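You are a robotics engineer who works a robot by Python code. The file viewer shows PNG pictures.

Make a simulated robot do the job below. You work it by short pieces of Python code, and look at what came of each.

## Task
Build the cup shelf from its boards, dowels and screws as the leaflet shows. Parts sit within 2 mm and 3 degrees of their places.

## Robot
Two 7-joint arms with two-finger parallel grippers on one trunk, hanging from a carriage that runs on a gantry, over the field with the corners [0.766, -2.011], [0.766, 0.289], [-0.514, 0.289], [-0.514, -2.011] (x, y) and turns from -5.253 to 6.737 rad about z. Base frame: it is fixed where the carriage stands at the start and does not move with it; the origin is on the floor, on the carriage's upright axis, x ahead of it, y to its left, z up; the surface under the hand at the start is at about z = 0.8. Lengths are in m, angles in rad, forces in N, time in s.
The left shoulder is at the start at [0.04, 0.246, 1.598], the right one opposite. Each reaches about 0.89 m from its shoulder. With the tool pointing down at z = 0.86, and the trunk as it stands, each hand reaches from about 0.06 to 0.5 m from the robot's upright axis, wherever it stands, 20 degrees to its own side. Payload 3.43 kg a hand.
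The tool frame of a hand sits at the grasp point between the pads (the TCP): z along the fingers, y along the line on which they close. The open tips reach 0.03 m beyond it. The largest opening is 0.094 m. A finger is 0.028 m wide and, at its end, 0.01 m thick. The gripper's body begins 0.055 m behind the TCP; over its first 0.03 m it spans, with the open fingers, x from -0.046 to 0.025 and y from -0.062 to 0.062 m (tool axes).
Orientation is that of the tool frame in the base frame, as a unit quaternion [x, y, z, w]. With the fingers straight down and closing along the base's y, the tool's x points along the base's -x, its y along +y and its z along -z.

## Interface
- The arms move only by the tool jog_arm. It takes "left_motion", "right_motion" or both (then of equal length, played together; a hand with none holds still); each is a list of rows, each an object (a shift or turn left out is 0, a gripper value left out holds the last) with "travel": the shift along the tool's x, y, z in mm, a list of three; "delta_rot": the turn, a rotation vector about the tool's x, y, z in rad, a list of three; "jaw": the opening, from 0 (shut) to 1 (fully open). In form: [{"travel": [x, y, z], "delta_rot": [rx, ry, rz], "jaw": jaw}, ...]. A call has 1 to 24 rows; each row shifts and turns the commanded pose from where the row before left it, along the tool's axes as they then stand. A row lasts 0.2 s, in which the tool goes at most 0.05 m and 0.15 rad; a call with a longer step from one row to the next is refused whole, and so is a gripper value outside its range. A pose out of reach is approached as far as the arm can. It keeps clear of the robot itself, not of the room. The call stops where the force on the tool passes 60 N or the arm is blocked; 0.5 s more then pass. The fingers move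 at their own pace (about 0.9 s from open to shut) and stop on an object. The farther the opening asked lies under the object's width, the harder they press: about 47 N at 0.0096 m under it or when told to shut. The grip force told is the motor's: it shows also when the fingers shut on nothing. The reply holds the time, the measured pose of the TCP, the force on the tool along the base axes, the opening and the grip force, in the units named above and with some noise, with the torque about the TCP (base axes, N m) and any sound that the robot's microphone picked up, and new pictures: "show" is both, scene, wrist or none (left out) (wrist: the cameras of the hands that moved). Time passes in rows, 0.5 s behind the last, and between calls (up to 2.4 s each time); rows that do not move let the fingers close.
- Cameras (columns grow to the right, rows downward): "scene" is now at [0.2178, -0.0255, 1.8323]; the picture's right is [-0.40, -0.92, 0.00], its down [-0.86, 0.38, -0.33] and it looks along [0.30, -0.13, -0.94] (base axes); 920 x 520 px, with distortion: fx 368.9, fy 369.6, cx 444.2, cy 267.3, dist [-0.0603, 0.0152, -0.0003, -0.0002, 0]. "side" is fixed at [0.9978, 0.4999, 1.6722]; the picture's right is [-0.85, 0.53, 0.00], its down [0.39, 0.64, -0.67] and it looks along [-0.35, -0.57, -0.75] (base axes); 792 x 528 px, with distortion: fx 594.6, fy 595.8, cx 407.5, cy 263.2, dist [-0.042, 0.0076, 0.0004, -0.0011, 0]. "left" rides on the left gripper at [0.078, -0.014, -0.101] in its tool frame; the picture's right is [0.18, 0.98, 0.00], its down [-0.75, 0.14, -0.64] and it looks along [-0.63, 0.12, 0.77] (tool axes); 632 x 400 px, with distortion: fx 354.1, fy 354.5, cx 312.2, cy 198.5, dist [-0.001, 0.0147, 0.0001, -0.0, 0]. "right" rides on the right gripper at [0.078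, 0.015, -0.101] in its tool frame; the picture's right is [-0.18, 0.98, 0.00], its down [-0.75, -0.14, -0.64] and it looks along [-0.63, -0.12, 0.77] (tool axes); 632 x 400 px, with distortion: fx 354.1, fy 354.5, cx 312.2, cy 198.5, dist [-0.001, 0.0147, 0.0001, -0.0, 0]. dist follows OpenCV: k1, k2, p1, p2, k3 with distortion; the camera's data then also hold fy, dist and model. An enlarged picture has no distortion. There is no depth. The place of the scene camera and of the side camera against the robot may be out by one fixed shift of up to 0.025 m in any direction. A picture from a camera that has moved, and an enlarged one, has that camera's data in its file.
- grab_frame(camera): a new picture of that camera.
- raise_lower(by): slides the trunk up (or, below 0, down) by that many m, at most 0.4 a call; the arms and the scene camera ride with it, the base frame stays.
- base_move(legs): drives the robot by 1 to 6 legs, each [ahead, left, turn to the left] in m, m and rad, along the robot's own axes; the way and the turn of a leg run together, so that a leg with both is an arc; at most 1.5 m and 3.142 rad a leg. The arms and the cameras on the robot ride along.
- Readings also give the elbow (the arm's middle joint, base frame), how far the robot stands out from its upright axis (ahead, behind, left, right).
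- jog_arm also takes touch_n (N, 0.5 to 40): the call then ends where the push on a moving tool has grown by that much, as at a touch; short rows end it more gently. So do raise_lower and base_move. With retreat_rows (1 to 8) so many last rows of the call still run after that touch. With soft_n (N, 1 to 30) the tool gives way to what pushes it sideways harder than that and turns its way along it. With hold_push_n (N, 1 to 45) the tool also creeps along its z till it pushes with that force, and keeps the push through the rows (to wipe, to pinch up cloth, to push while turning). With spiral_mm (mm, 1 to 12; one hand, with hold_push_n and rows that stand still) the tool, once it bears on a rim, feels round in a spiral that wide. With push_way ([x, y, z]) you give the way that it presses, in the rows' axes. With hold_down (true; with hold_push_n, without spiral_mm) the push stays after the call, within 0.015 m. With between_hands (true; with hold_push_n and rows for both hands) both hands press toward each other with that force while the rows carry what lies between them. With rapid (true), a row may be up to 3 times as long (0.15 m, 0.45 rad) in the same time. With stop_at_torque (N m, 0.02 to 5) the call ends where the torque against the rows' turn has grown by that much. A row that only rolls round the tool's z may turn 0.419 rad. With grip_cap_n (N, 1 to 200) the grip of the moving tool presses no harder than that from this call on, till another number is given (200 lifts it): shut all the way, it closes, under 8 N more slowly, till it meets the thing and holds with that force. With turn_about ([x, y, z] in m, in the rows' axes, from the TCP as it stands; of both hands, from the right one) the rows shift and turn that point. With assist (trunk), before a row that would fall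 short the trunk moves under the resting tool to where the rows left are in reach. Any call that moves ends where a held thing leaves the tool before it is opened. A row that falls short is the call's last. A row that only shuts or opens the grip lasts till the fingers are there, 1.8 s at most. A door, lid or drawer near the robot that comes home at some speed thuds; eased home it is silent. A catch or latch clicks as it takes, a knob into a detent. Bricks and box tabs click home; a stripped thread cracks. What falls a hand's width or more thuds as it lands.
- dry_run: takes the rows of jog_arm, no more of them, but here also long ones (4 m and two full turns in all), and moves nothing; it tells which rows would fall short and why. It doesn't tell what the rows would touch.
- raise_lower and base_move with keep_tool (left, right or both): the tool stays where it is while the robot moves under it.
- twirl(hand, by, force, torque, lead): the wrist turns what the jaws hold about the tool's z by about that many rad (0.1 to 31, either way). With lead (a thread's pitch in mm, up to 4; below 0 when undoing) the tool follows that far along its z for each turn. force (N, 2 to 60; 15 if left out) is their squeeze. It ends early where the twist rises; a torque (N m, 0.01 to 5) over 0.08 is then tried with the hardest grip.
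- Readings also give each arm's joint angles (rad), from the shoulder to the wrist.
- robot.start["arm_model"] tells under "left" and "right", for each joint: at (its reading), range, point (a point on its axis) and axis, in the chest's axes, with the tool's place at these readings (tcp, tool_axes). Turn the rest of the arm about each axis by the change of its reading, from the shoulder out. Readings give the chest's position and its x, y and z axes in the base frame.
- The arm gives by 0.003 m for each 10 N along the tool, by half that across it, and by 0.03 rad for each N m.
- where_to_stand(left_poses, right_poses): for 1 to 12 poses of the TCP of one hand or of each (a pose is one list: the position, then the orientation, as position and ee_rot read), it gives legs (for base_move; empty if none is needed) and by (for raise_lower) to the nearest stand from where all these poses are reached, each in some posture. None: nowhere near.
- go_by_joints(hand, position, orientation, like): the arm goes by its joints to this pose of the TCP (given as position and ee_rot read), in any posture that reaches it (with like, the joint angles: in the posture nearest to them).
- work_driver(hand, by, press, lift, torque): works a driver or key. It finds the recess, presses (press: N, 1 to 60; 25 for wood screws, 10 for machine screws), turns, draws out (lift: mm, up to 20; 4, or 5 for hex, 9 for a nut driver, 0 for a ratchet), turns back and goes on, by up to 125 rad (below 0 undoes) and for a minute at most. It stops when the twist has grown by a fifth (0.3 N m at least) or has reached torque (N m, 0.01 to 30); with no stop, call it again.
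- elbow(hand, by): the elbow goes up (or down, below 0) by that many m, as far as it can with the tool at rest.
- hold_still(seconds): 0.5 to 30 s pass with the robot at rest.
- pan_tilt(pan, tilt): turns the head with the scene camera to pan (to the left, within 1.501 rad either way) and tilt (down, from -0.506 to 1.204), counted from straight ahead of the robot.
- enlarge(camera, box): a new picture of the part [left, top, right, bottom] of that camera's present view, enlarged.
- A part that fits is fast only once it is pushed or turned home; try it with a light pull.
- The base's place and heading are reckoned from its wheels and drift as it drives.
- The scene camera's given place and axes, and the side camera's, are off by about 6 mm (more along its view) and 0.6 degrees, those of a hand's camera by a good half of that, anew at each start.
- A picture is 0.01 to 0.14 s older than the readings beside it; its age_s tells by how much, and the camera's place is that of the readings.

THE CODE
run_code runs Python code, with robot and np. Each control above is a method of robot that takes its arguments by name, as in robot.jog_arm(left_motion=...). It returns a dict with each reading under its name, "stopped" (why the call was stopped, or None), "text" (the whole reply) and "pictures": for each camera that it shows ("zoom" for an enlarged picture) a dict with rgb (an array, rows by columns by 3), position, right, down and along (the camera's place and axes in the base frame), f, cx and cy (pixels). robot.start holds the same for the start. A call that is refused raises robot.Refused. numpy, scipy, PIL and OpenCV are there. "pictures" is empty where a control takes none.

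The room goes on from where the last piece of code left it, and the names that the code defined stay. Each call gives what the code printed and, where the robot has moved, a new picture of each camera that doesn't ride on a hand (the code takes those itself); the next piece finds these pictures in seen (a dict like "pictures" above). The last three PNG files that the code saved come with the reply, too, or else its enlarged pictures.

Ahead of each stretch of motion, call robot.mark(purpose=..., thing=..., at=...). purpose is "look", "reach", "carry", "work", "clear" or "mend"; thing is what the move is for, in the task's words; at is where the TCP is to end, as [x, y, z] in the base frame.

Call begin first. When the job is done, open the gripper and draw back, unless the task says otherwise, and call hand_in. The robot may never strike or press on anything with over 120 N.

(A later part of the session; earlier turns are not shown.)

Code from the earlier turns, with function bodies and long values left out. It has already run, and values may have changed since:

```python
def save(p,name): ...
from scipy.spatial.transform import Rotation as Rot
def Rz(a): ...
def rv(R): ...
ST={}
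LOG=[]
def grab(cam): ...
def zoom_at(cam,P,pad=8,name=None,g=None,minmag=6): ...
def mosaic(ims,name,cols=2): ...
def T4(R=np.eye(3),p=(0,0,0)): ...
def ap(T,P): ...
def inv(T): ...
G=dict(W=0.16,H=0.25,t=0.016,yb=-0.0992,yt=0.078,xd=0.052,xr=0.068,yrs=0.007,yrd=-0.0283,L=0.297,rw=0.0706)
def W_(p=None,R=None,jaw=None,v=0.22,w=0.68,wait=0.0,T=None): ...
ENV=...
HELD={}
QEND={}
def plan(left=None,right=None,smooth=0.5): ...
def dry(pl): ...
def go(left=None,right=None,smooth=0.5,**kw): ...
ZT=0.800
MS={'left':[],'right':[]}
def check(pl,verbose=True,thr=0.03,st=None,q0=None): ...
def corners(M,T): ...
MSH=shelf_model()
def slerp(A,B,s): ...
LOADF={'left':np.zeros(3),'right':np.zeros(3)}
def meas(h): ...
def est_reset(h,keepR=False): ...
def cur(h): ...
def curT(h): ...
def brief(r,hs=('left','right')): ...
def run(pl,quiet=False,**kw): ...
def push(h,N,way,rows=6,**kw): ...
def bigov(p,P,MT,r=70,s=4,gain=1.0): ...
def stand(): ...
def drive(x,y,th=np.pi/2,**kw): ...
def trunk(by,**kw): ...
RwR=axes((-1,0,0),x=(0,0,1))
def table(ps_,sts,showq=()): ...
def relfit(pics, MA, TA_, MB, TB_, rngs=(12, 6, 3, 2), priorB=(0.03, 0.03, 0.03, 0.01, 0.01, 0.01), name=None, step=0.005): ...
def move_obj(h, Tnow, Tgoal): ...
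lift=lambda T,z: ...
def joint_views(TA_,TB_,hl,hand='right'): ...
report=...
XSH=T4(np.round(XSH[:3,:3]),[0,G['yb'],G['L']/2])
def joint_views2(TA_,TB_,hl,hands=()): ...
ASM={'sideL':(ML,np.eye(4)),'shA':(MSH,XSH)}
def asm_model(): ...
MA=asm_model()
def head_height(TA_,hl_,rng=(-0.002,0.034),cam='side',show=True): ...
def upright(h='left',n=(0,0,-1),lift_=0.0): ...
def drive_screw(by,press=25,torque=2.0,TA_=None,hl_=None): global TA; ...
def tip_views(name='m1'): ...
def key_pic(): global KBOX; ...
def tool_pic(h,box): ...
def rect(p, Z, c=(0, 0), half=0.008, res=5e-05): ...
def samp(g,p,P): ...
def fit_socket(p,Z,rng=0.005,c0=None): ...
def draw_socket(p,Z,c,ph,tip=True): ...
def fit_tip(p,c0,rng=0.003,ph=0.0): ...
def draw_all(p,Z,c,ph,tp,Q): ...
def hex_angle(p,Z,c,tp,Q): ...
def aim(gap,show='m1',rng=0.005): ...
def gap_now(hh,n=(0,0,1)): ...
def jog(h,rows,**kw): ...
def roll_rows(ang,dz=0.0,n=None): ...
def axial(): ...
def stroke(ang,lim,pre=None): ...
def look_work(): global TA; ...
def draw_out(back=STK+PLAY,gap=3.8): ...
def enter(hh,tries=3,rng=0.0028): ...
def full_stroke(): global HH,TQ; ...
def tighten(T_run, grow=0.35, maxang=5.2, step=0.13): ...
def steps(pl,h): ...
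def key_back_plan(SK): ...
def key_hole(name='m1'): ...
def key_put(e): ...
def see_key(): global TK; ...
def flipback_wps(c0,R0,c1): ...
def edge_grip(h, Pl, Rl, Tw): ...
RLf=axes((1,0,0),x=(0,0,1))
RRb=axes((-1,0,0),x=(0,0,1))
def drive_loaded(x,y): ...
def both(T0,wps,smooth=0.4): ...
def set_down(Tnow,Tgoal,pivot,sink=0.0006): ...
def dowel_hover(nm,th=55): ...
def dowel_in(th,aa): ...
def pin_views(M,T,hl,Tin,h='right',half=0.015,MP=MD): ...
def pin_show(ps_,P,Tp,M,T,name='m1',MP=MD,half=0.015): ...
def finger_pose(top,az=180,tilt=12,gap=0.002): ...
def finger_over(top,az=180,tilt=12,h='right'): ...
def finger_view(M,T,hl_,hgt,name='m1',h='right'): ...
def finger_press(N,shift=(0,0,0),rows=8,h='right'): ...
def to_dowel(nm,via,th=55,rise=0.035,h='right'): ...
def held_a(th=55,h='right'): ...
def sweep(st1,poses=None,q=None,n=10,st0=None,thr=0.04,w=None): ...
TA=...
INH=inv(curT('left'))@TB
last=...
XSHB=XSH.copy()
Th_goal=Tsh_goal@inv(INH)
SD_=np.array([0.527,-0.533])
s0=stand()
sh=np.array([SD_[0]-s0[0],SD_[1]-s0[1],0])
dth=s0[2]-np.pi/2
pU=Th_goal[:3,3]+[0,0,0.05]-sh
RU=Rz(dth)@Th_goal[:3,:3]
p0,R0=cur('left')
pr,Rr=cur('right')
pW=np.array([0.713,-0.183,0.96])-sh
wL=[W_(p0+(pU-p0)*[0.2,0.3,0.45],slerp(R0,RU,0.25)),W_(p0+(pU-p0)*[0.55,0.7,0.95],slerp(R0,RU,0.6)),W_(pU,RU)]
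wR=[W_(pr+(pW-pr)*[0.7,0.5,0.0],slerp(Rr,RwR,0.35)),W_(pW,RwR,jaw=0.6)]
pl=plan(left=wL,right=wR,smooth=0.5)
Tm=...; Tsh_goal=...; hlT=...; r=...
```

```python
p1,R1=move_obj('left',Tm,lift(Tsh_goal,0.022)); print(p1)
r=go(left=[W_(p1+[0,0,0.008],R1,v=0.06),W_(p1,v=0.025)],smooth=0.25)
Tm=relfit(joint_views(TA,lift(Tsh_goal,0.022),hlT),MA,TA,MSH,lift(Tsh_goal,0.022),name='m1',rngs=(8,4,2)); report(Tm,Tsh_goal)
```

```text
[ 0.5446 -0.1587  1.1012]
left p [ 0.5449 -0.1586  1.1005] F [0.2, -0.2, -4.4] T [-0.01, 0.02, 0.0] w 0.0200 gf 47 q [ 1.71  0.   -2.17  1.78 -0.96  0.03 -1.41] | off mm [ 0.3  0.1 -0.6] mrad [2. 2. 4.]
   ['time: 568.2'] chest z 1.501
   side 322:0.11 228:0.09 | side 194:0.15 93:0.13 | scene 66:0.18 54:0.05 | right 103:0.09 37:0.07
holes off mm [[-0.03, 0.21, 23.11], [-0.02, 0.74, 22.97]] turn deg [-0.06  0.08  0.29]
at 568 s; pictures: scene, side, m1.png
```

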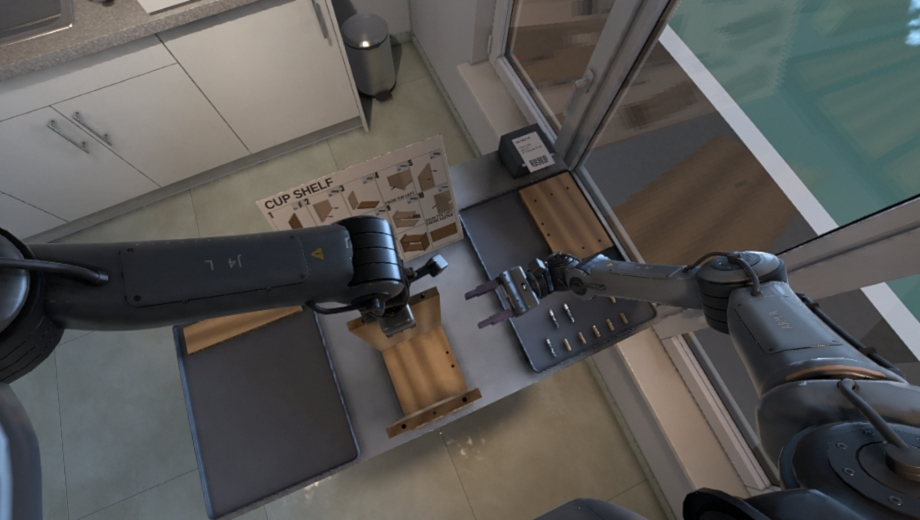

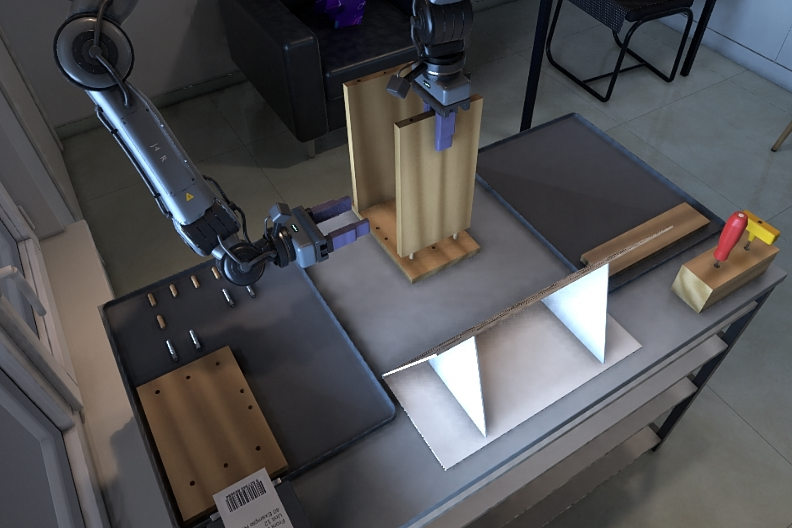

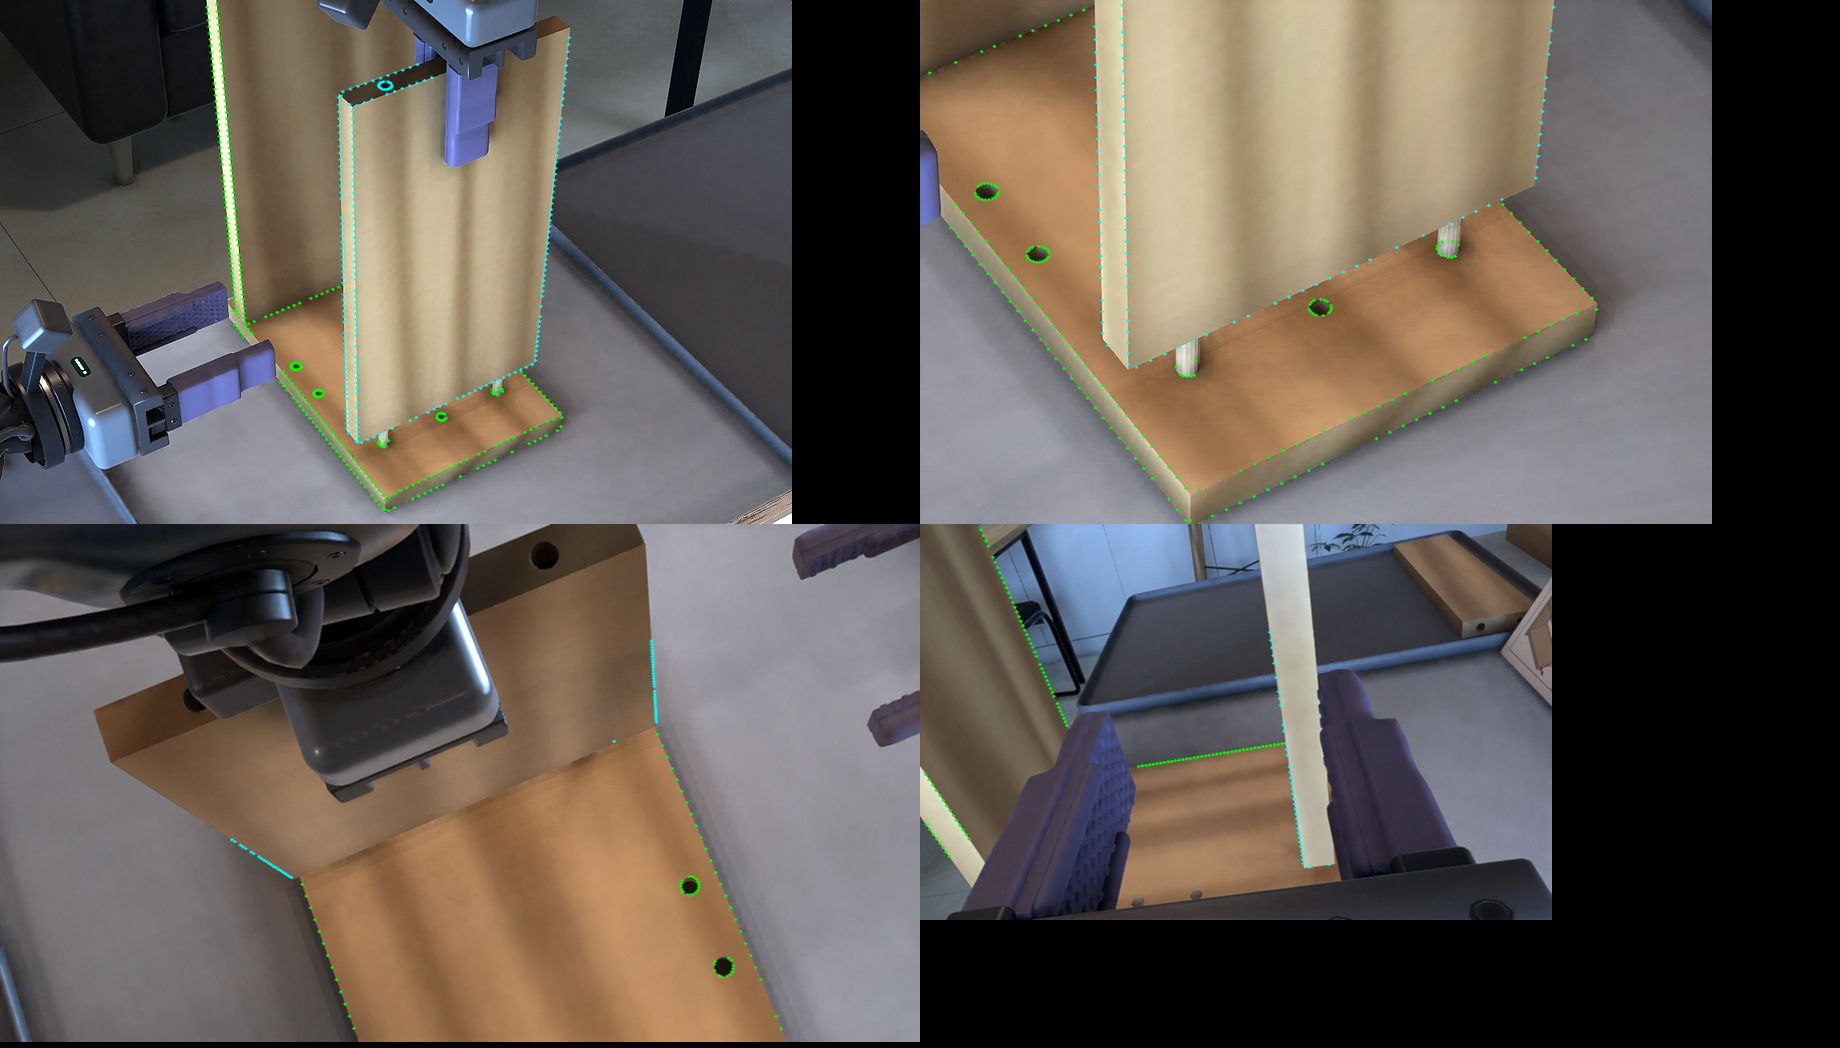

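```python
p1,R1=move_obj('left',Tm,lift(Tsh_goal,0.0205))
robot.mark(purpose='work',thing='top shelf',at=[float(v) for v in p1-[0,0,0.0205]])
r=go(left=[W_(p1,R1,v=0.01,w=0.1),W_(wait=0.2),W_(p1-[0,0,0.02],v=0.012)],smooth=0.1,touch_n=26)
look_work(); Tsh_goal=TA@XSHB
Tm=relfit(joint_views(TA,lift(Tsh_goal,0.012),hlT),MA,TA,MSH,lift(Tsh_goal,0.012),name='m1',rngs=(14,8,4,2)); report(Tm,Tsh_goal)
```

```text
left p [ 0.5457 -0.1586  1.09  ] F [0.5, 0.8, -6.1] T [0.12, -0.12, 0.03] w 0.0200 gf 46 q [ 1.69 -0.01 -2.19  1.76 -0.95  0.01 -1.42] | off mm [ 1.3  0.8 11.7] mrad [2. 5. 4.]
   ['time: 571.2', "stopped in row 12 (left hand): the force on the tool changed by as much as was asked; the commanded pose now lies on the row's line, as far along as the tool got"] chest z 1.5008
   side 296:0.11 227:0.09 | side 176:0.14 99:0.12 | scene 69:0.17 51:0.14 | right 106:0.06 42:0.06
holes off mm [[0.12, -0.05, 11.83], [0.13, 0.33, 11.55]] turn deg [0.12 0.15 0.21]
at 571 s; pictures: scene, side, m1.png
```

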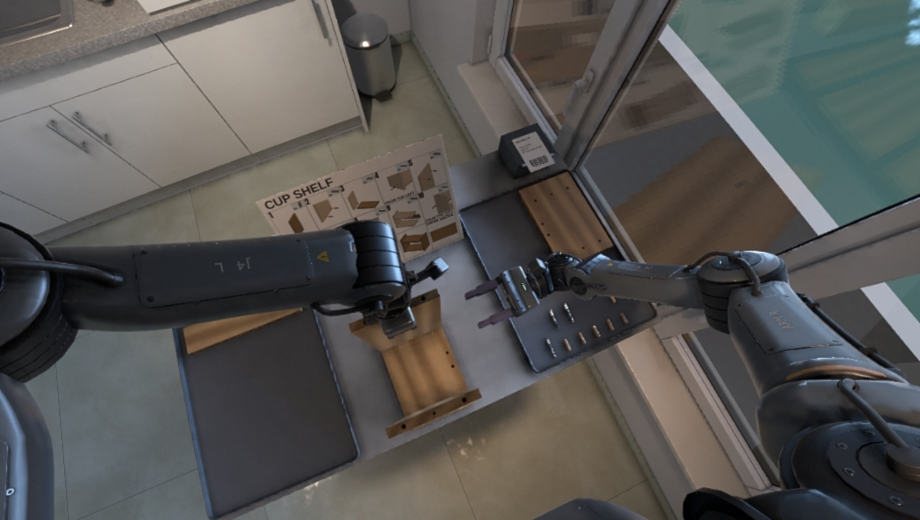

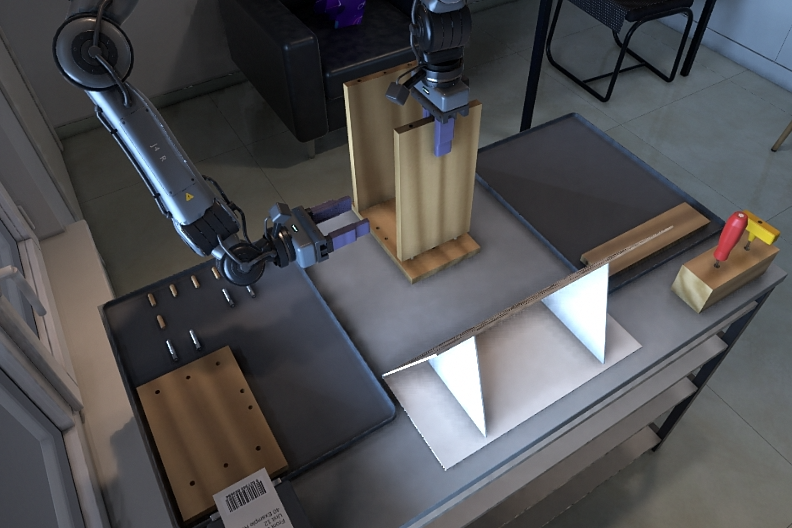

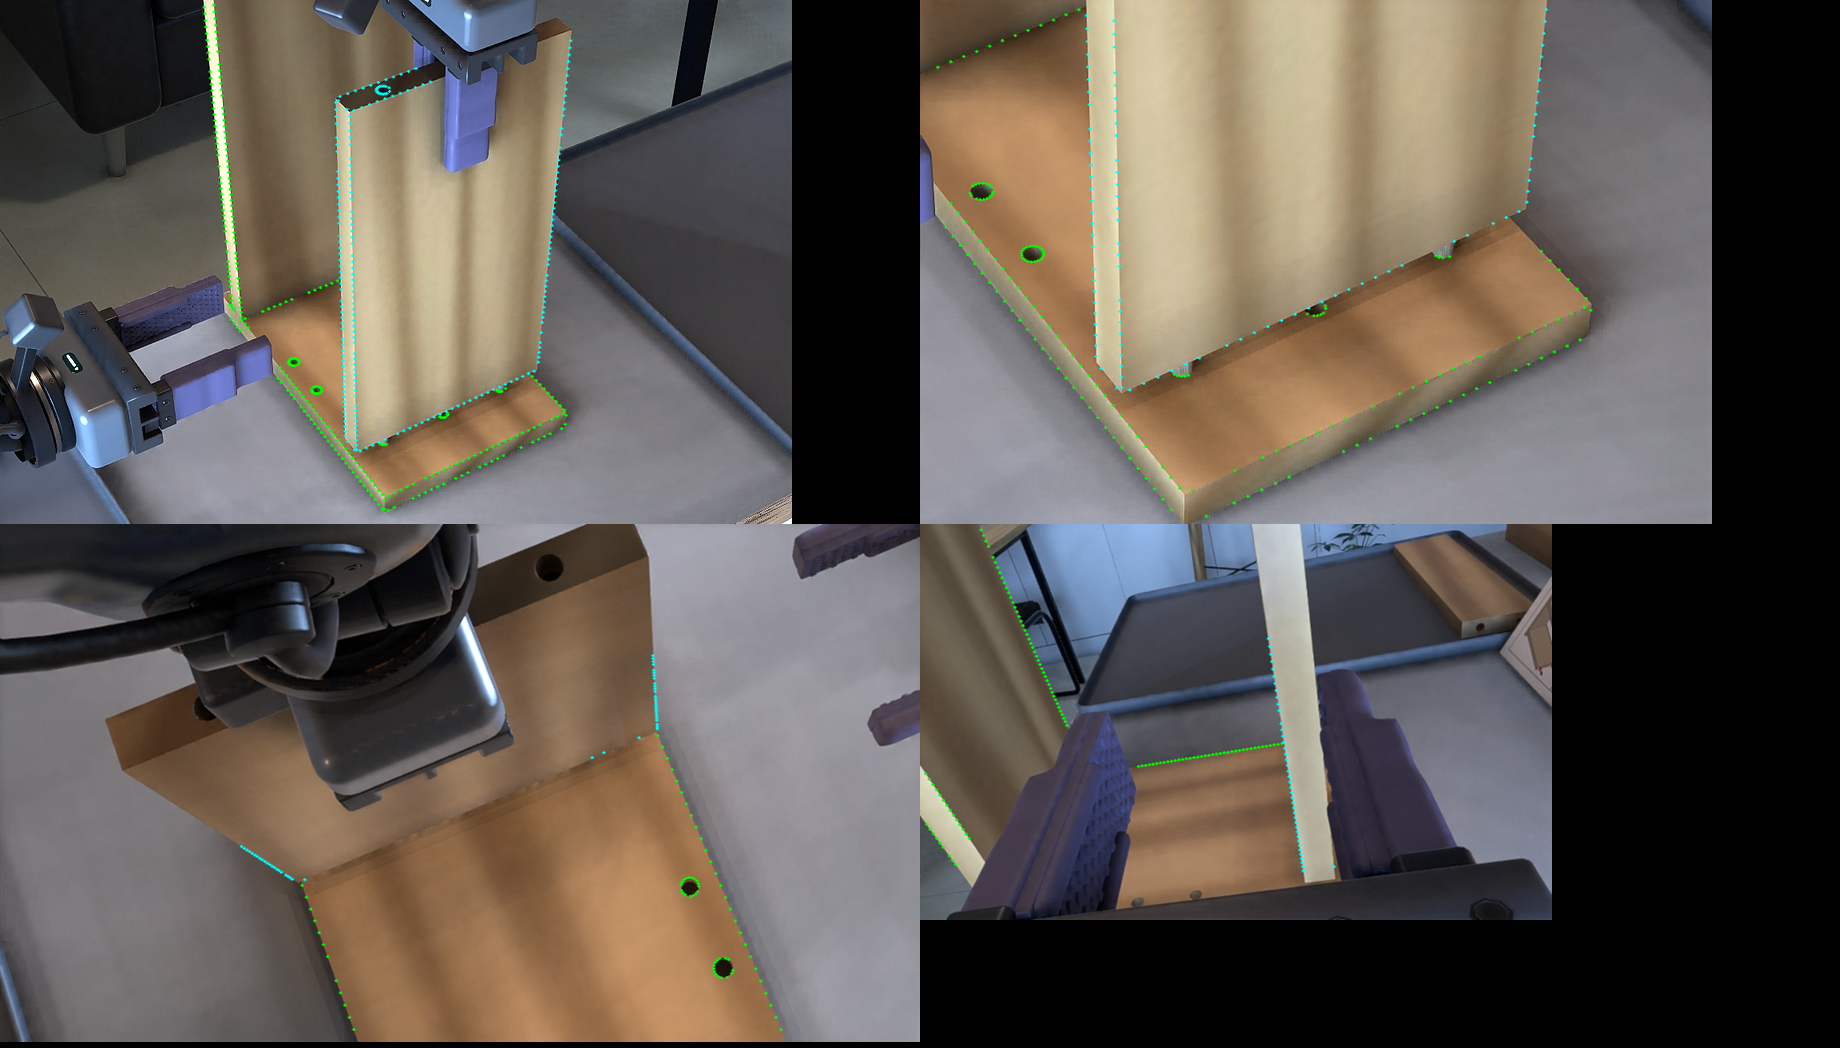

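```python
Rfx=lambda a: Rot.from_rotvec([-a,0,0]).as_matrix()
ASMU=dict(ASM); ASMU['shB']=(MSH,XSHB)
def cornersU(T,A=None): return np.vstack([corners(M,T@X) for M,X in (A or ASMU).values()])
def flip_poses(T0,piv,y1,sg=1,n=8,clear=0.018,A=None,x1=None):
    # poses of the pivot frame along a half turn about x, lifted just enough
    P0=T0@T4(np.eye(3),piv); out=[]; x1=P0[0,3] if x1 is None else x1
    for k in range(n+1):
        s=k/n; R=Rot.from_rotvec([-sg*np.pi*s,0,0]).as_matrix()@P0[:3,:3]; low=cornersU(T4(R,[0,0,0])@T4(np.eye(3),-np.array(piv)),A)[:,2].min()
        out.append(T4(R,[P0[0,3]+(x1-P0[0,3])*s,P0[1,3]+(y1-P0[1,3])*s,ZT-low+(clear if 0<k<n else 0)]))
    return out
piv=[0,-0.0106,0.11]; FP=flip_poses(TA,piv,-0.20)
for T in FP: c=cornersU(T@T4(np.eye(3),-np.array(piv))); print(np.round(T[:3,3],3),np.round(c.min(0)[1:],3),np.round(c.max(0)[1:],3))
HLu=T4(RLf,[-0.044,G['yb'],0.11]); HRu=T4(RRb,[0.033,G['yt'],0.11])
ps_=[]
for h,H in (('left',HLu),('right',HRu)):
    for T in FP[::2]: Th=T@T4(np.eye(3),-np.array(piv))@H; ps_.append((h,Th[:3,3],Th[:3,:3]))
table(ps_,[(0.53,-0.532,1.50),(0.53,-0.56,1.50)],showq=(0,4,5,9))
```

```text
[ 0.544 -0.247  0.926] [-0.362  0.8  ] [-0.111  1.113]
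[ 0.544 -0.241  0.987] [-0.396  0.818] [-0.08   1.197]
[ 0.544 -0.235  1.003] [-0.406  0.818] [-0.034  1.205]
[ 0.544 -0.229  0.992] [-0.39   0.818] [-0.019  1.154]
[ 0.544 -0.224  0.954] [-0.35   0.818] [-0.037  1.069]
[ 0.544 -0.218  0.979] [-0.386  0.818] [-0.008  1.134]
[ 0.544 -0.212  1.019] [-0.397  0.818] [-0.011  1.189]
[ 0.544 -0.206  1.028] [-0.38   0.818] [-0.044  1.188]
[ 0.544 -0.2    0.987] [-0.336  0.8  ] [-0.085  1.113]
(0.53, -0.532, 1.5) [0.49 0.72 0.93 0.95 0.7  0.61 0.71 0.5  0.89 0.97]
        0 [ 0.45  0.58 -1.98  1.25  0.53  0.86 -2.51]
        4 [ 0.63  0.5  -1.56  1.04 -0.    1.02  0.63]
        5 [ 0.54  0.41 -1.71  0.83  0.33  1.13 -2.36]
        9 [ 0.36  0.77 -1.54  1.51 -0.05  0.83  0.35]
(0.53, -0.56, 1.5) [0.53 0.76 0.95 0.92 0.64 0.55 0.66 0.36 0.86 0.94]
        0 [ 0.47  0.56 -1.95  1.21  0.5   0.89 -2.48]
        4 [ 0.67  0.44 -1.56  0.92 -0.01  1.08  0.66]
        5 [ 0.56  0.35 -1.63  0.71  0.17  1.21 -2.44]
        9 [ 0.4   0.74 -1.52  1.46 -0.07  0.86  0.38]
at 571 s; pictures: none, as the robot has not moved
```

```python
Tw=Tm@inv(XSHB); g=ap(Tw,HRu[:3,3]); Rg=Tw[:3,:3]@RRb; pr,Rr=cur('right')
pl=plan(right=[W_([g[0]+0.095,g[1],g[2]],Rg,jaw=0.45,v=0.15),W_(g,v=0.12)],smooth=0.3); check(pl,thr=0.02); r=dry(pl)
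robot.mark(purpose='reach',thing='top shelf',at=[float(v) for v in g])
r=run(pl)
if not r['stopped']:
    r=go(right=edge_grip('right',HRu[:3,3],RRb,Tw),smooth=0.1,grip_cap_n=200); brief(r,['left'])
```

```text
right 8 rows, margin 0.48 (j7@0), short 0.000, q [ 0.55  0.46 -1.65  0.92  0.18  1.11 -2.47] elbow [ 0.9  -0.33  1.23]
  near: ['L/R held-body 10mm@7', 'L/R held-fing 12mm@4']
dry: every row is in reach
right p [ 0.5768 -0.1595  0.9378] F [0.0, -0.4, -0.6] T [0.0, 0.02, 0.0] w 0.0417 gf 0 q [ 0.55  0.45 -1.63  0.91  0.12  1.12 -2.52] | off mm [-0.9 -0.7 -0.1] mrad [ 4. -0.  3.]
   ['time: 573.1'] chest z 1.501
right off centre mm 0.8 mrad [-4.  0. -3.]
right p [ 0.5771 -0.1591  0.9374] F [0.6, -3.4, 0.8] T [0.04, 0.2, -0.06] w 0.0202 gf 48 q [ 0.55  0.44 -1.62  0.9   0.12  1.12 -2.51] | off mm [-0.1 -0.5 -0.5] mrad [-1.  4. -2.]
   ['time: 574.2'] chest z 1.501
left p [ 0.5455 -0.1585  1.09  ] F [-0.6, 2.4, -5.4] T [0.13, 0.1, 0.27] w 0.0200 gf 47 q [ 1.69 -0.01 -2.19  1.76 -0.95  0.01 -1.42] | off mm [-0.2  0.1 -0. ] mrad [2. 4. 4.]
   ['time: 574.2'] chest z 1.501
at 574 s; pictures: scene, side
```

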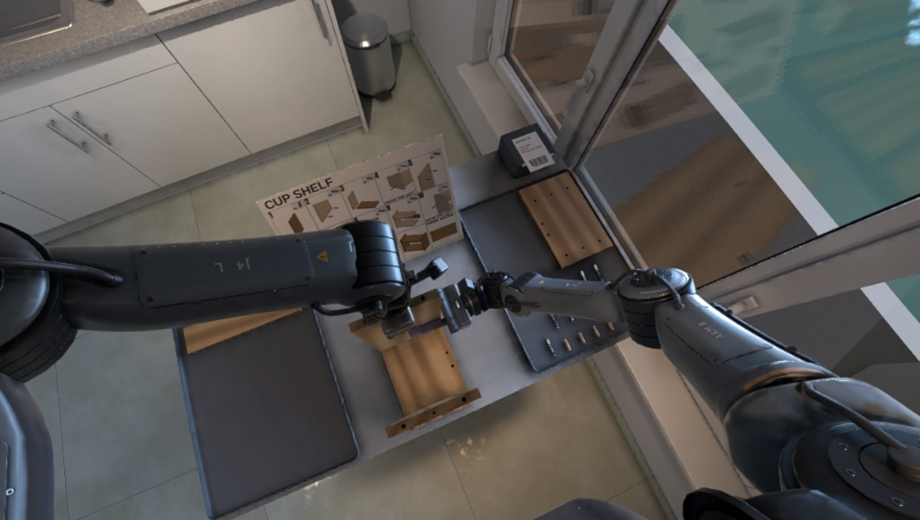

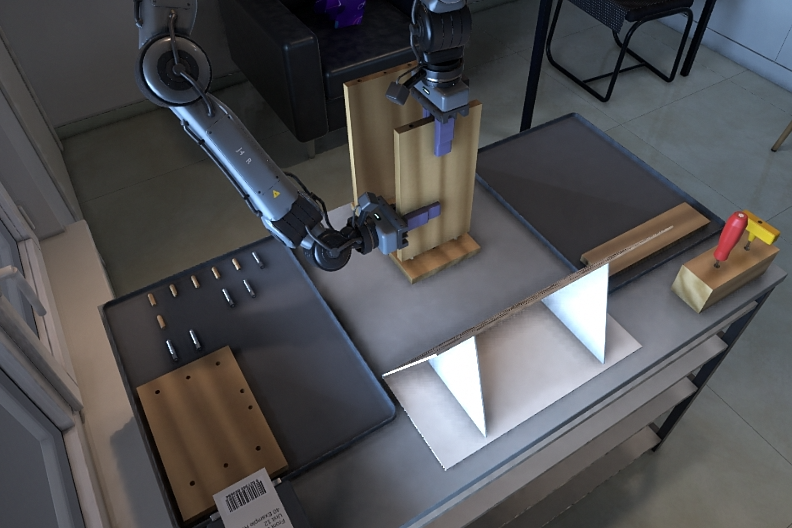

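```python
for L_ in LOG:
    if 128<L_['time']<160:
        ex=[l for l in L_['text'].split('\n') if not l.startswith(('left_','right_','trunk travel','robot x','stands out','chest ','head pan','left joints allow','right joints allow','time'))]
        print(L_['time'],np.round(L_['left_position'],4),L_['left_wrist_force'],np.round(L_['right_position'],4),L_['right_wrist_force'],L_['right_wrist_torque'],ex)
```

```text
130.0 [ 0.5435 -0.3271  1.1036] [0.0, -0.5, -5.6] [ 0.7131 -0.3276  0.9049] [0.0, -0.7, -0.5] [0.0, -0.01, -0.02] []
133.1 [ 0.541  -0.327   1.0949] [0.9, 0.7, -4.8] [ 0.7134 -0.3277  0.9049] [0.4, 0.1, 0.2] [0.0, 0.01, 0.03] ["stopped in row 13 (left hand): the force on the tool changed by as much as was asked; the commanded pose now lies on the row's line, as far along as the tool got"]
134.9 [ 0.5419 -0.3245  1.0896] [-1.6, -5.5, 30.0] [ 0.7142 -0.3249  0.9054] [-0.2, 0.2, 1.0] [0.0, -0.04, 0.01] []
136.7 [ 0.5413 -0.3262  1.0887] [-1.5, -3.7, 35.8] [ 0.714  -0.3263  0.9058] [0.6, 0.3, -0.4] [0.01, -0.03, -0.04] []
138.5 [ 0.54   -0.3276  1.0864] [-1.0, 0.9, 41.2] [ 0.7142 -0.325   0.9048] [0.1, -0.6, -0.3] [-0.05, -0.03, -0.01] []
141.1 [ 0.54   -0.3277  1.0863] [0.7, 1.2, 40.2] [ 0.5744 -0.3274  0.9673] [0.1, -0.3, 0.1] [0.01, 0.0, 0.01] []
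142.1 [ 0.5401 -0.3276  1.0862] [0.8, 1.9, 40.0] [ 0.5752 -0.327   0.9669] [-0.9, -2.2, 2.5] [0.0, -0.08, 0.01] []
142.5 [ 0.5401 -0.3275  1.0862] [0.5, 1.4, 38.7] [ 0.5752 -0.3269  0.9669] [-0.6, -2.7, 2.1] [-0.04, 0.04, 0.04] []
145.1 [ 0.5424 -0.3272  1.0805] [-2.0, 2.9, 38.1] [ 0.5755 -0.327   0.958 ] [6.3, -11.7, 43.1] [-0.29, -0.82, -0.17] []
146.1 [ 0.54   -0.3308  1.0806] [3.4, 4.7, 1.6] [ 0.5746 -0.3299  0.9577] [-2.2, -3.6, 0.0] [0.12, 0.15, 0.01] []
151.4 [ 0.4947 -0.3296  0.9551] [-0.3, -0.6, 0.3] [ 0.5758 -0.3287  0.9585] [2.1, -0.1, 7.6] [-0.13, -1.16, 0.26] []
152.9 [ 0.4956 -0.3289  0.9568] [-1.1, 2.2, 0.8] [ 0.5752 -0.3292  0.9584] [-0.4, 0.0, 0.3] [0.1, 0.43, -0.08] []
155.2 [ 0.4815 -0.3195  1.0943] [1.5, -1.6, -4.3] [ 0.5603 -0.3183  1.0956] [-1.2, 1.6, -5.8] [0.07, -0.3, -0.04] []
159.3 [ 0.4325 -0.2902  0.9815] [2.7, 1.2, -2.0] [ 0.5122 -0.291   0.9775] [-2.6, -1.8, -8.0] [0.18, -0.08, 0.21] []
at 574 s; pictures: none, as the robot has not moved
```

```python
robot.mark(purpose='work',thing='top shelf',at=[float(v) for v in Th_goal[:3,3]])
LOADF['left']=np.zeros(3)
r=push('left',45,[0,0,1],8,hold_down=True); brief(r,['right'])
if not r['stopped']:
    r=push('right',45,[-1,0,0],13); brief(r,['left'])
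look_work(); Tsh_goal=TA@XSHB
pics=joint_views2(TA,Tsh_goal,hlT); Tm=relfit(pics,MA,TA,MSH,lift(Tsh_goal,0.001),name='m1',rngs=(8,4,2)); report(Tm,Tsh_goal); save(pics[1],'m2.png')
```

```text
left p [ 0.5459 -0.158   1.0872] F [-2.7, -2.3, 38.6] T [-0.18, 0.37, 0.24] w 0.0200 gf 47 q [ 1.68 -0.   -2.19  1.75 -0.94  0.01 -1.43] | off mm [-0.5 -0.5 12.7] mrad [-3. -6.  2.]
   ['time: 576.0'] chest z 1.5011
right p [ 0.5772 -0.1578  0.9357] F [-0.2, -4.1, -0.8] T [-0.07, -0.43, -0.21] w 0.0202 gf 47 q [ 0.54  0.44 -1.62  0.89  0.12  1.12 -2.51] | off mm [-0.   0.7 -2.1] mrad [-6.  2. -3.]
   ['time: 576.0'] chest z 1.5011
right p [ 0.5773 -0.1576  0.9243] F [8.2, -16.2, 42.0] T [-0.33, -0.95, -0.44] w 0.0202 gf 47 q [ 0.53  0.39 -1.62  0.8   0.13  1.16 -2.51] | off mm [ 1.6 -3.2 13.9] mrad [-4. -3. -2.]
   ['time: 578.9'] chest z 1.5011
left p [ 0.5468 -0.1561  1.0778] F [-6.5, -1.3, 36.5] T [-0.25, -0.19, 0.25] w 0.0202 gf 47 q [ 1.66 -0.01 -2.2   1.73 -0.93  0.   -1.44] | off mm [0.4 1.5 3.3] mrad [-4. -6.  4.]
   ['time: 578.9'] chest z 1.5011
   side 137:0.10 166:0.09 | side 69:0.10 60:0.17 | scene 64:0.10 35:0.12
holes off mm [[0.19, -0.2, 1.19], [0.19, 0.36, 0.67]] turn deg [-0.35  0.29  0.31]
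at 579 s; pictures: scene, side, m1.png, m2.png
```

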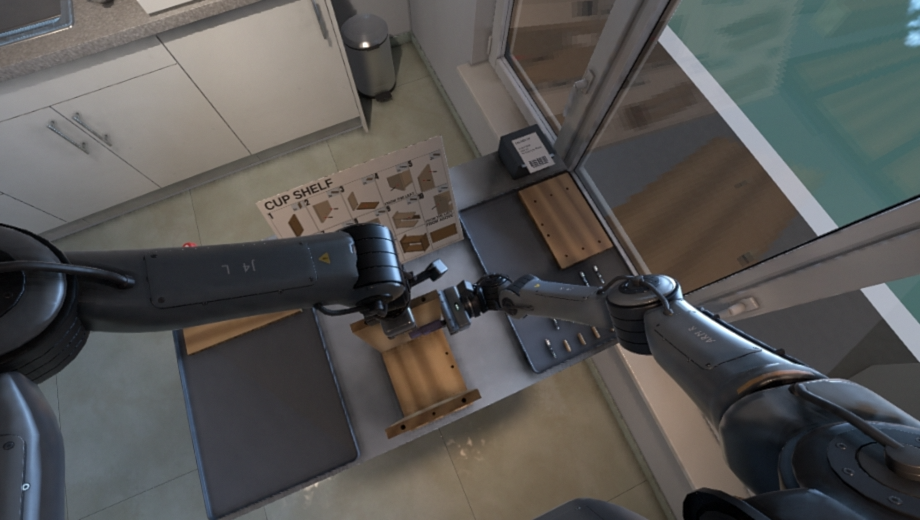

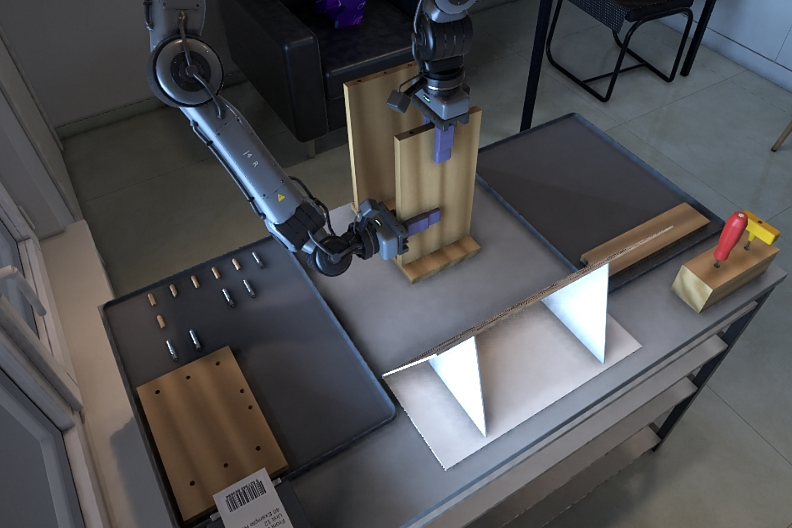

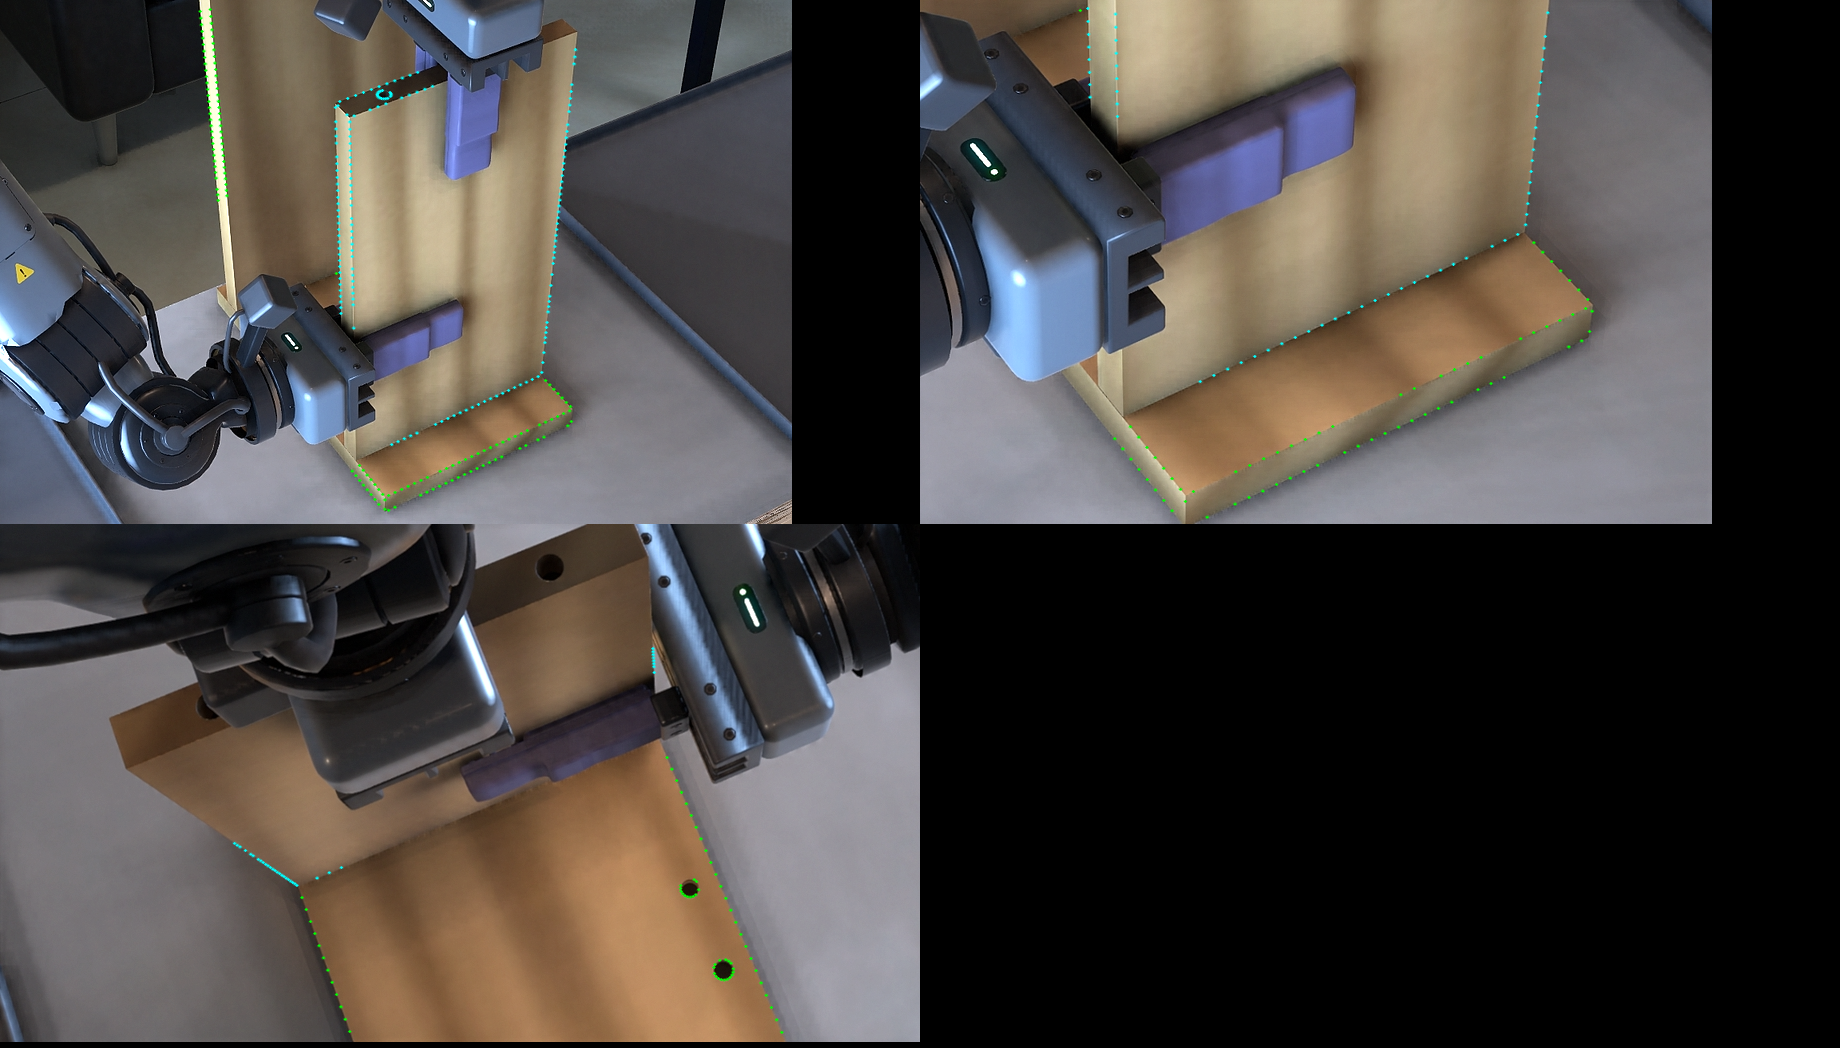

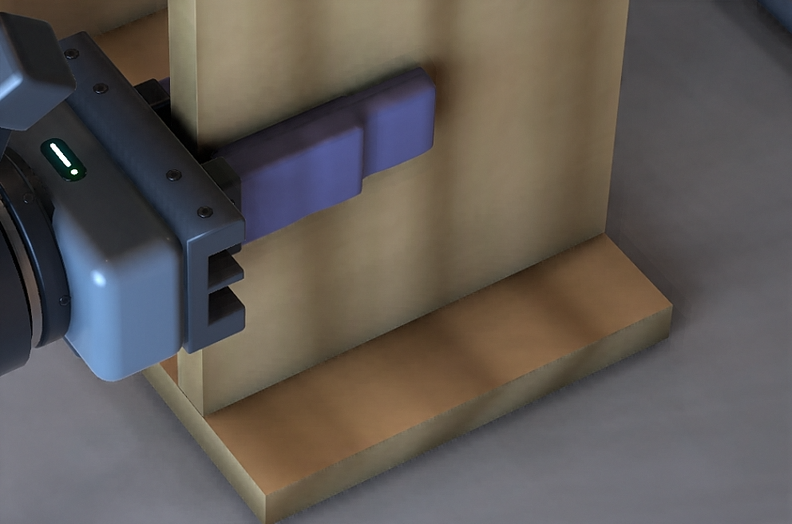

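```python
r=push('left',45,[0,0,1],6); brief(r,['right'])
look_work(); Tsh_goal=TA@XSHB
pics=joint_views2(TA,Tsh_goal,hlT); Tm=relfit(pics,MA,TA,MSH,lift(Tsh_goal,0.0005),rngs=(8,4,2)); report(Tm,Tsh_goal)
a=zoom_at('side',ap(TA,[[0.08,G['yt']+0.008,0]]),5); b=zoom_at('side',ap(TA,[[-0.08,G['yt']+0.008,0]]),5)
mosaic([bigov(a,ap(TA,[[0.08,G['yt']+0.008,0]]),[],r=90,s=4,gain=1.4),bigov(b,ap(TA,[[-0.08,G['yt']+0.008,0]]),[],r=90,s=4,gain=1.4)],'m1')
```

```text
left p [ 0.5468 -0.1557  1.0777] F [-7.1, -2.8, 42.3] T [-0.25, -0.23, 0.14] w 0.0204 gf 47 q [ 1.66 -0.01 -2.2   1.73 -0.93  0.   -1.44] | off mm [-1.4 -0.6 14. ] mrad [-4. -7.  2.]
   ['time: 580.4'] chest z 1.5012
right p [ 0.5773 -0.1575  0.9241] F [8.5, -14.5, 40.2] T [-0.31, -0.62, -0.15] w 0.0202 gf 47 q [ 0.53  0.39 -1.62  0.8   0.13  1.16 -2.51] | off mm [ 1.6 -3.1 13.7] mrad [-4. -2. -3.]
   ['time: 580.4'] chest z 1.5012
   side 136:0.09 172:0.10 | side 71:0.11 59:0.14 | scene 62:0.10 38:0.04
holes off mm [[0.26, -0.04, 1.33], [0.27, 0.53, 0.85]] turn deg [-0.34  0.27  0.31]
at 580 s; pictures: scene, side, m1.png
```

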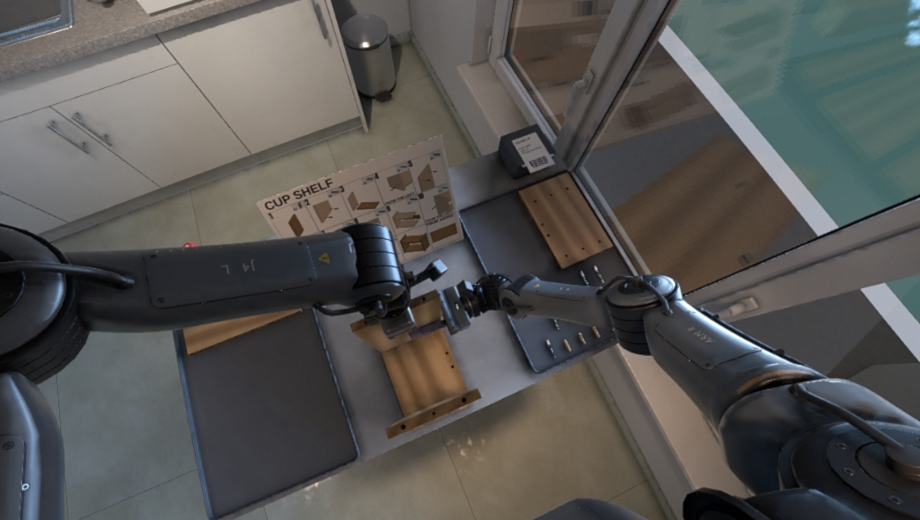

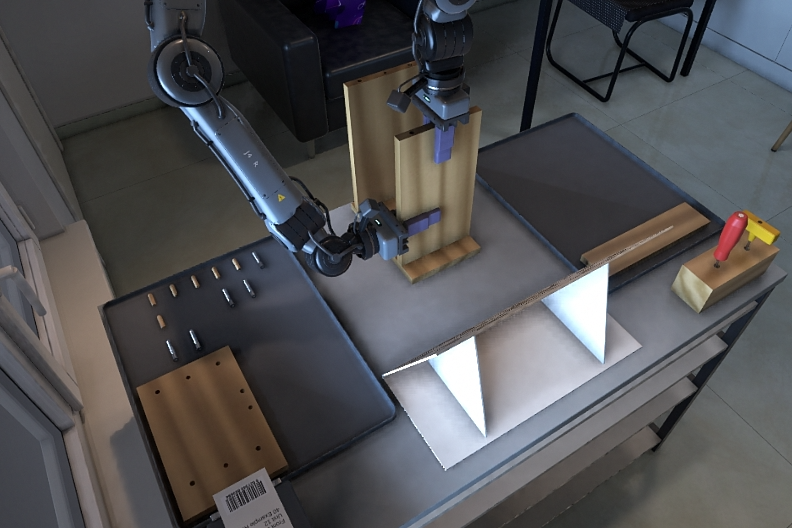

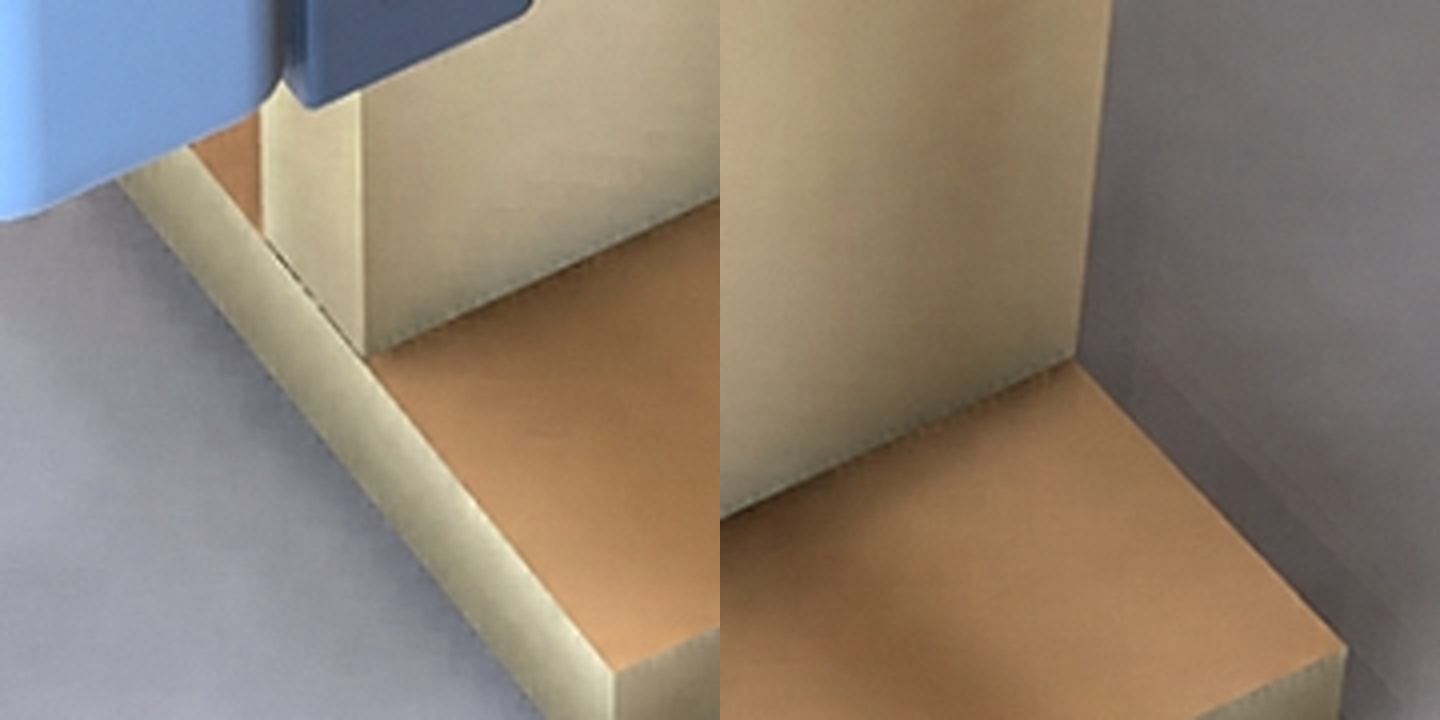

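```python
mL,RmL=meas('left'); mR,RmR=meas('right')
r=go(left=[W_(mL+[-0.0012,-0.0016,0.0003],v=0.035)],right=[W_(mR+[0,-0.0006,0.0005],v=0.035)],smooth=0.15)
for h in MS: est_reset(h)
ASM['shB']=(MSH,XSHB); MA=asm_model(); HELD.pop('left',None); ENV.pop('dowT1',None)
look_work(); print(TA[:3,3],np.rad2deg(rv(TA[:3,:3])))
gL=ap(TA,HLu[:3,3]); RgL=TA[:3,:3]@RLf; p0,R0=cur('left')
wL=[W_(p0+[0,0,0.002],jaw=0.45,wait=0.45),W_(p0+[-0.11,0,0.004],slerp(R0,RgL,0.15)),W_([gL[0]-0.105,p0[1]-0.09,0.99],slerp(R0,RgL,0.7)),W_(gL+[-0.09,0,0],RgL),W_(gL,v=0.12)]
pl=plan(left=wL,smooth=0.35); check(pl,thr=0.02); r=dry(pl)
```

```text
left p [ 0.5449 -0.161   1.0789] F [2.8, -1.5, 1.6] T [0.15, -0.16, 0.06] w 0.0204 gf 46 q [ 1.67  0.   -2.2   1.76 -0.92 -0.02 -1.44] | off mm [-0.7 -3.7  0.9] mrad [  5. -17.  -4.]
right p [ 0.5755 -0.1615  0.9261] F [-4.8, 1.0, -6.4] T [0.15, -0.41, -0.23] w 0.0202 gf 47 q [ 0.53  0.42 -1.63  0.85  0.13  1.13 -2.52] | off mm [-1.8 -3.4  1.4] mrad [  0. -10. -10.]
   ['time: 581.5'] chest z 1.5006
[ 0.5441 -0.2387  0.8176] [ 0.2217 -0.4423 -1.0365]
left 21 rows, margin 0.28 (j3@8), short 0.000, q [ 0.46  0.57 -2.02  1.24  0.57  0.87 -2.48] elbow [ 0.13 -0.37  1.23]
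  near: ['left fing-shB 9mm@5', 'left fing-shA 12mm@17', 'left body-shB 18mm@3', 'left body-shA 19mm@20']
dry: every row is in reach
at 581 s; pictures: scene, side, 1594_zoom.png, 1596_zoom.png
```

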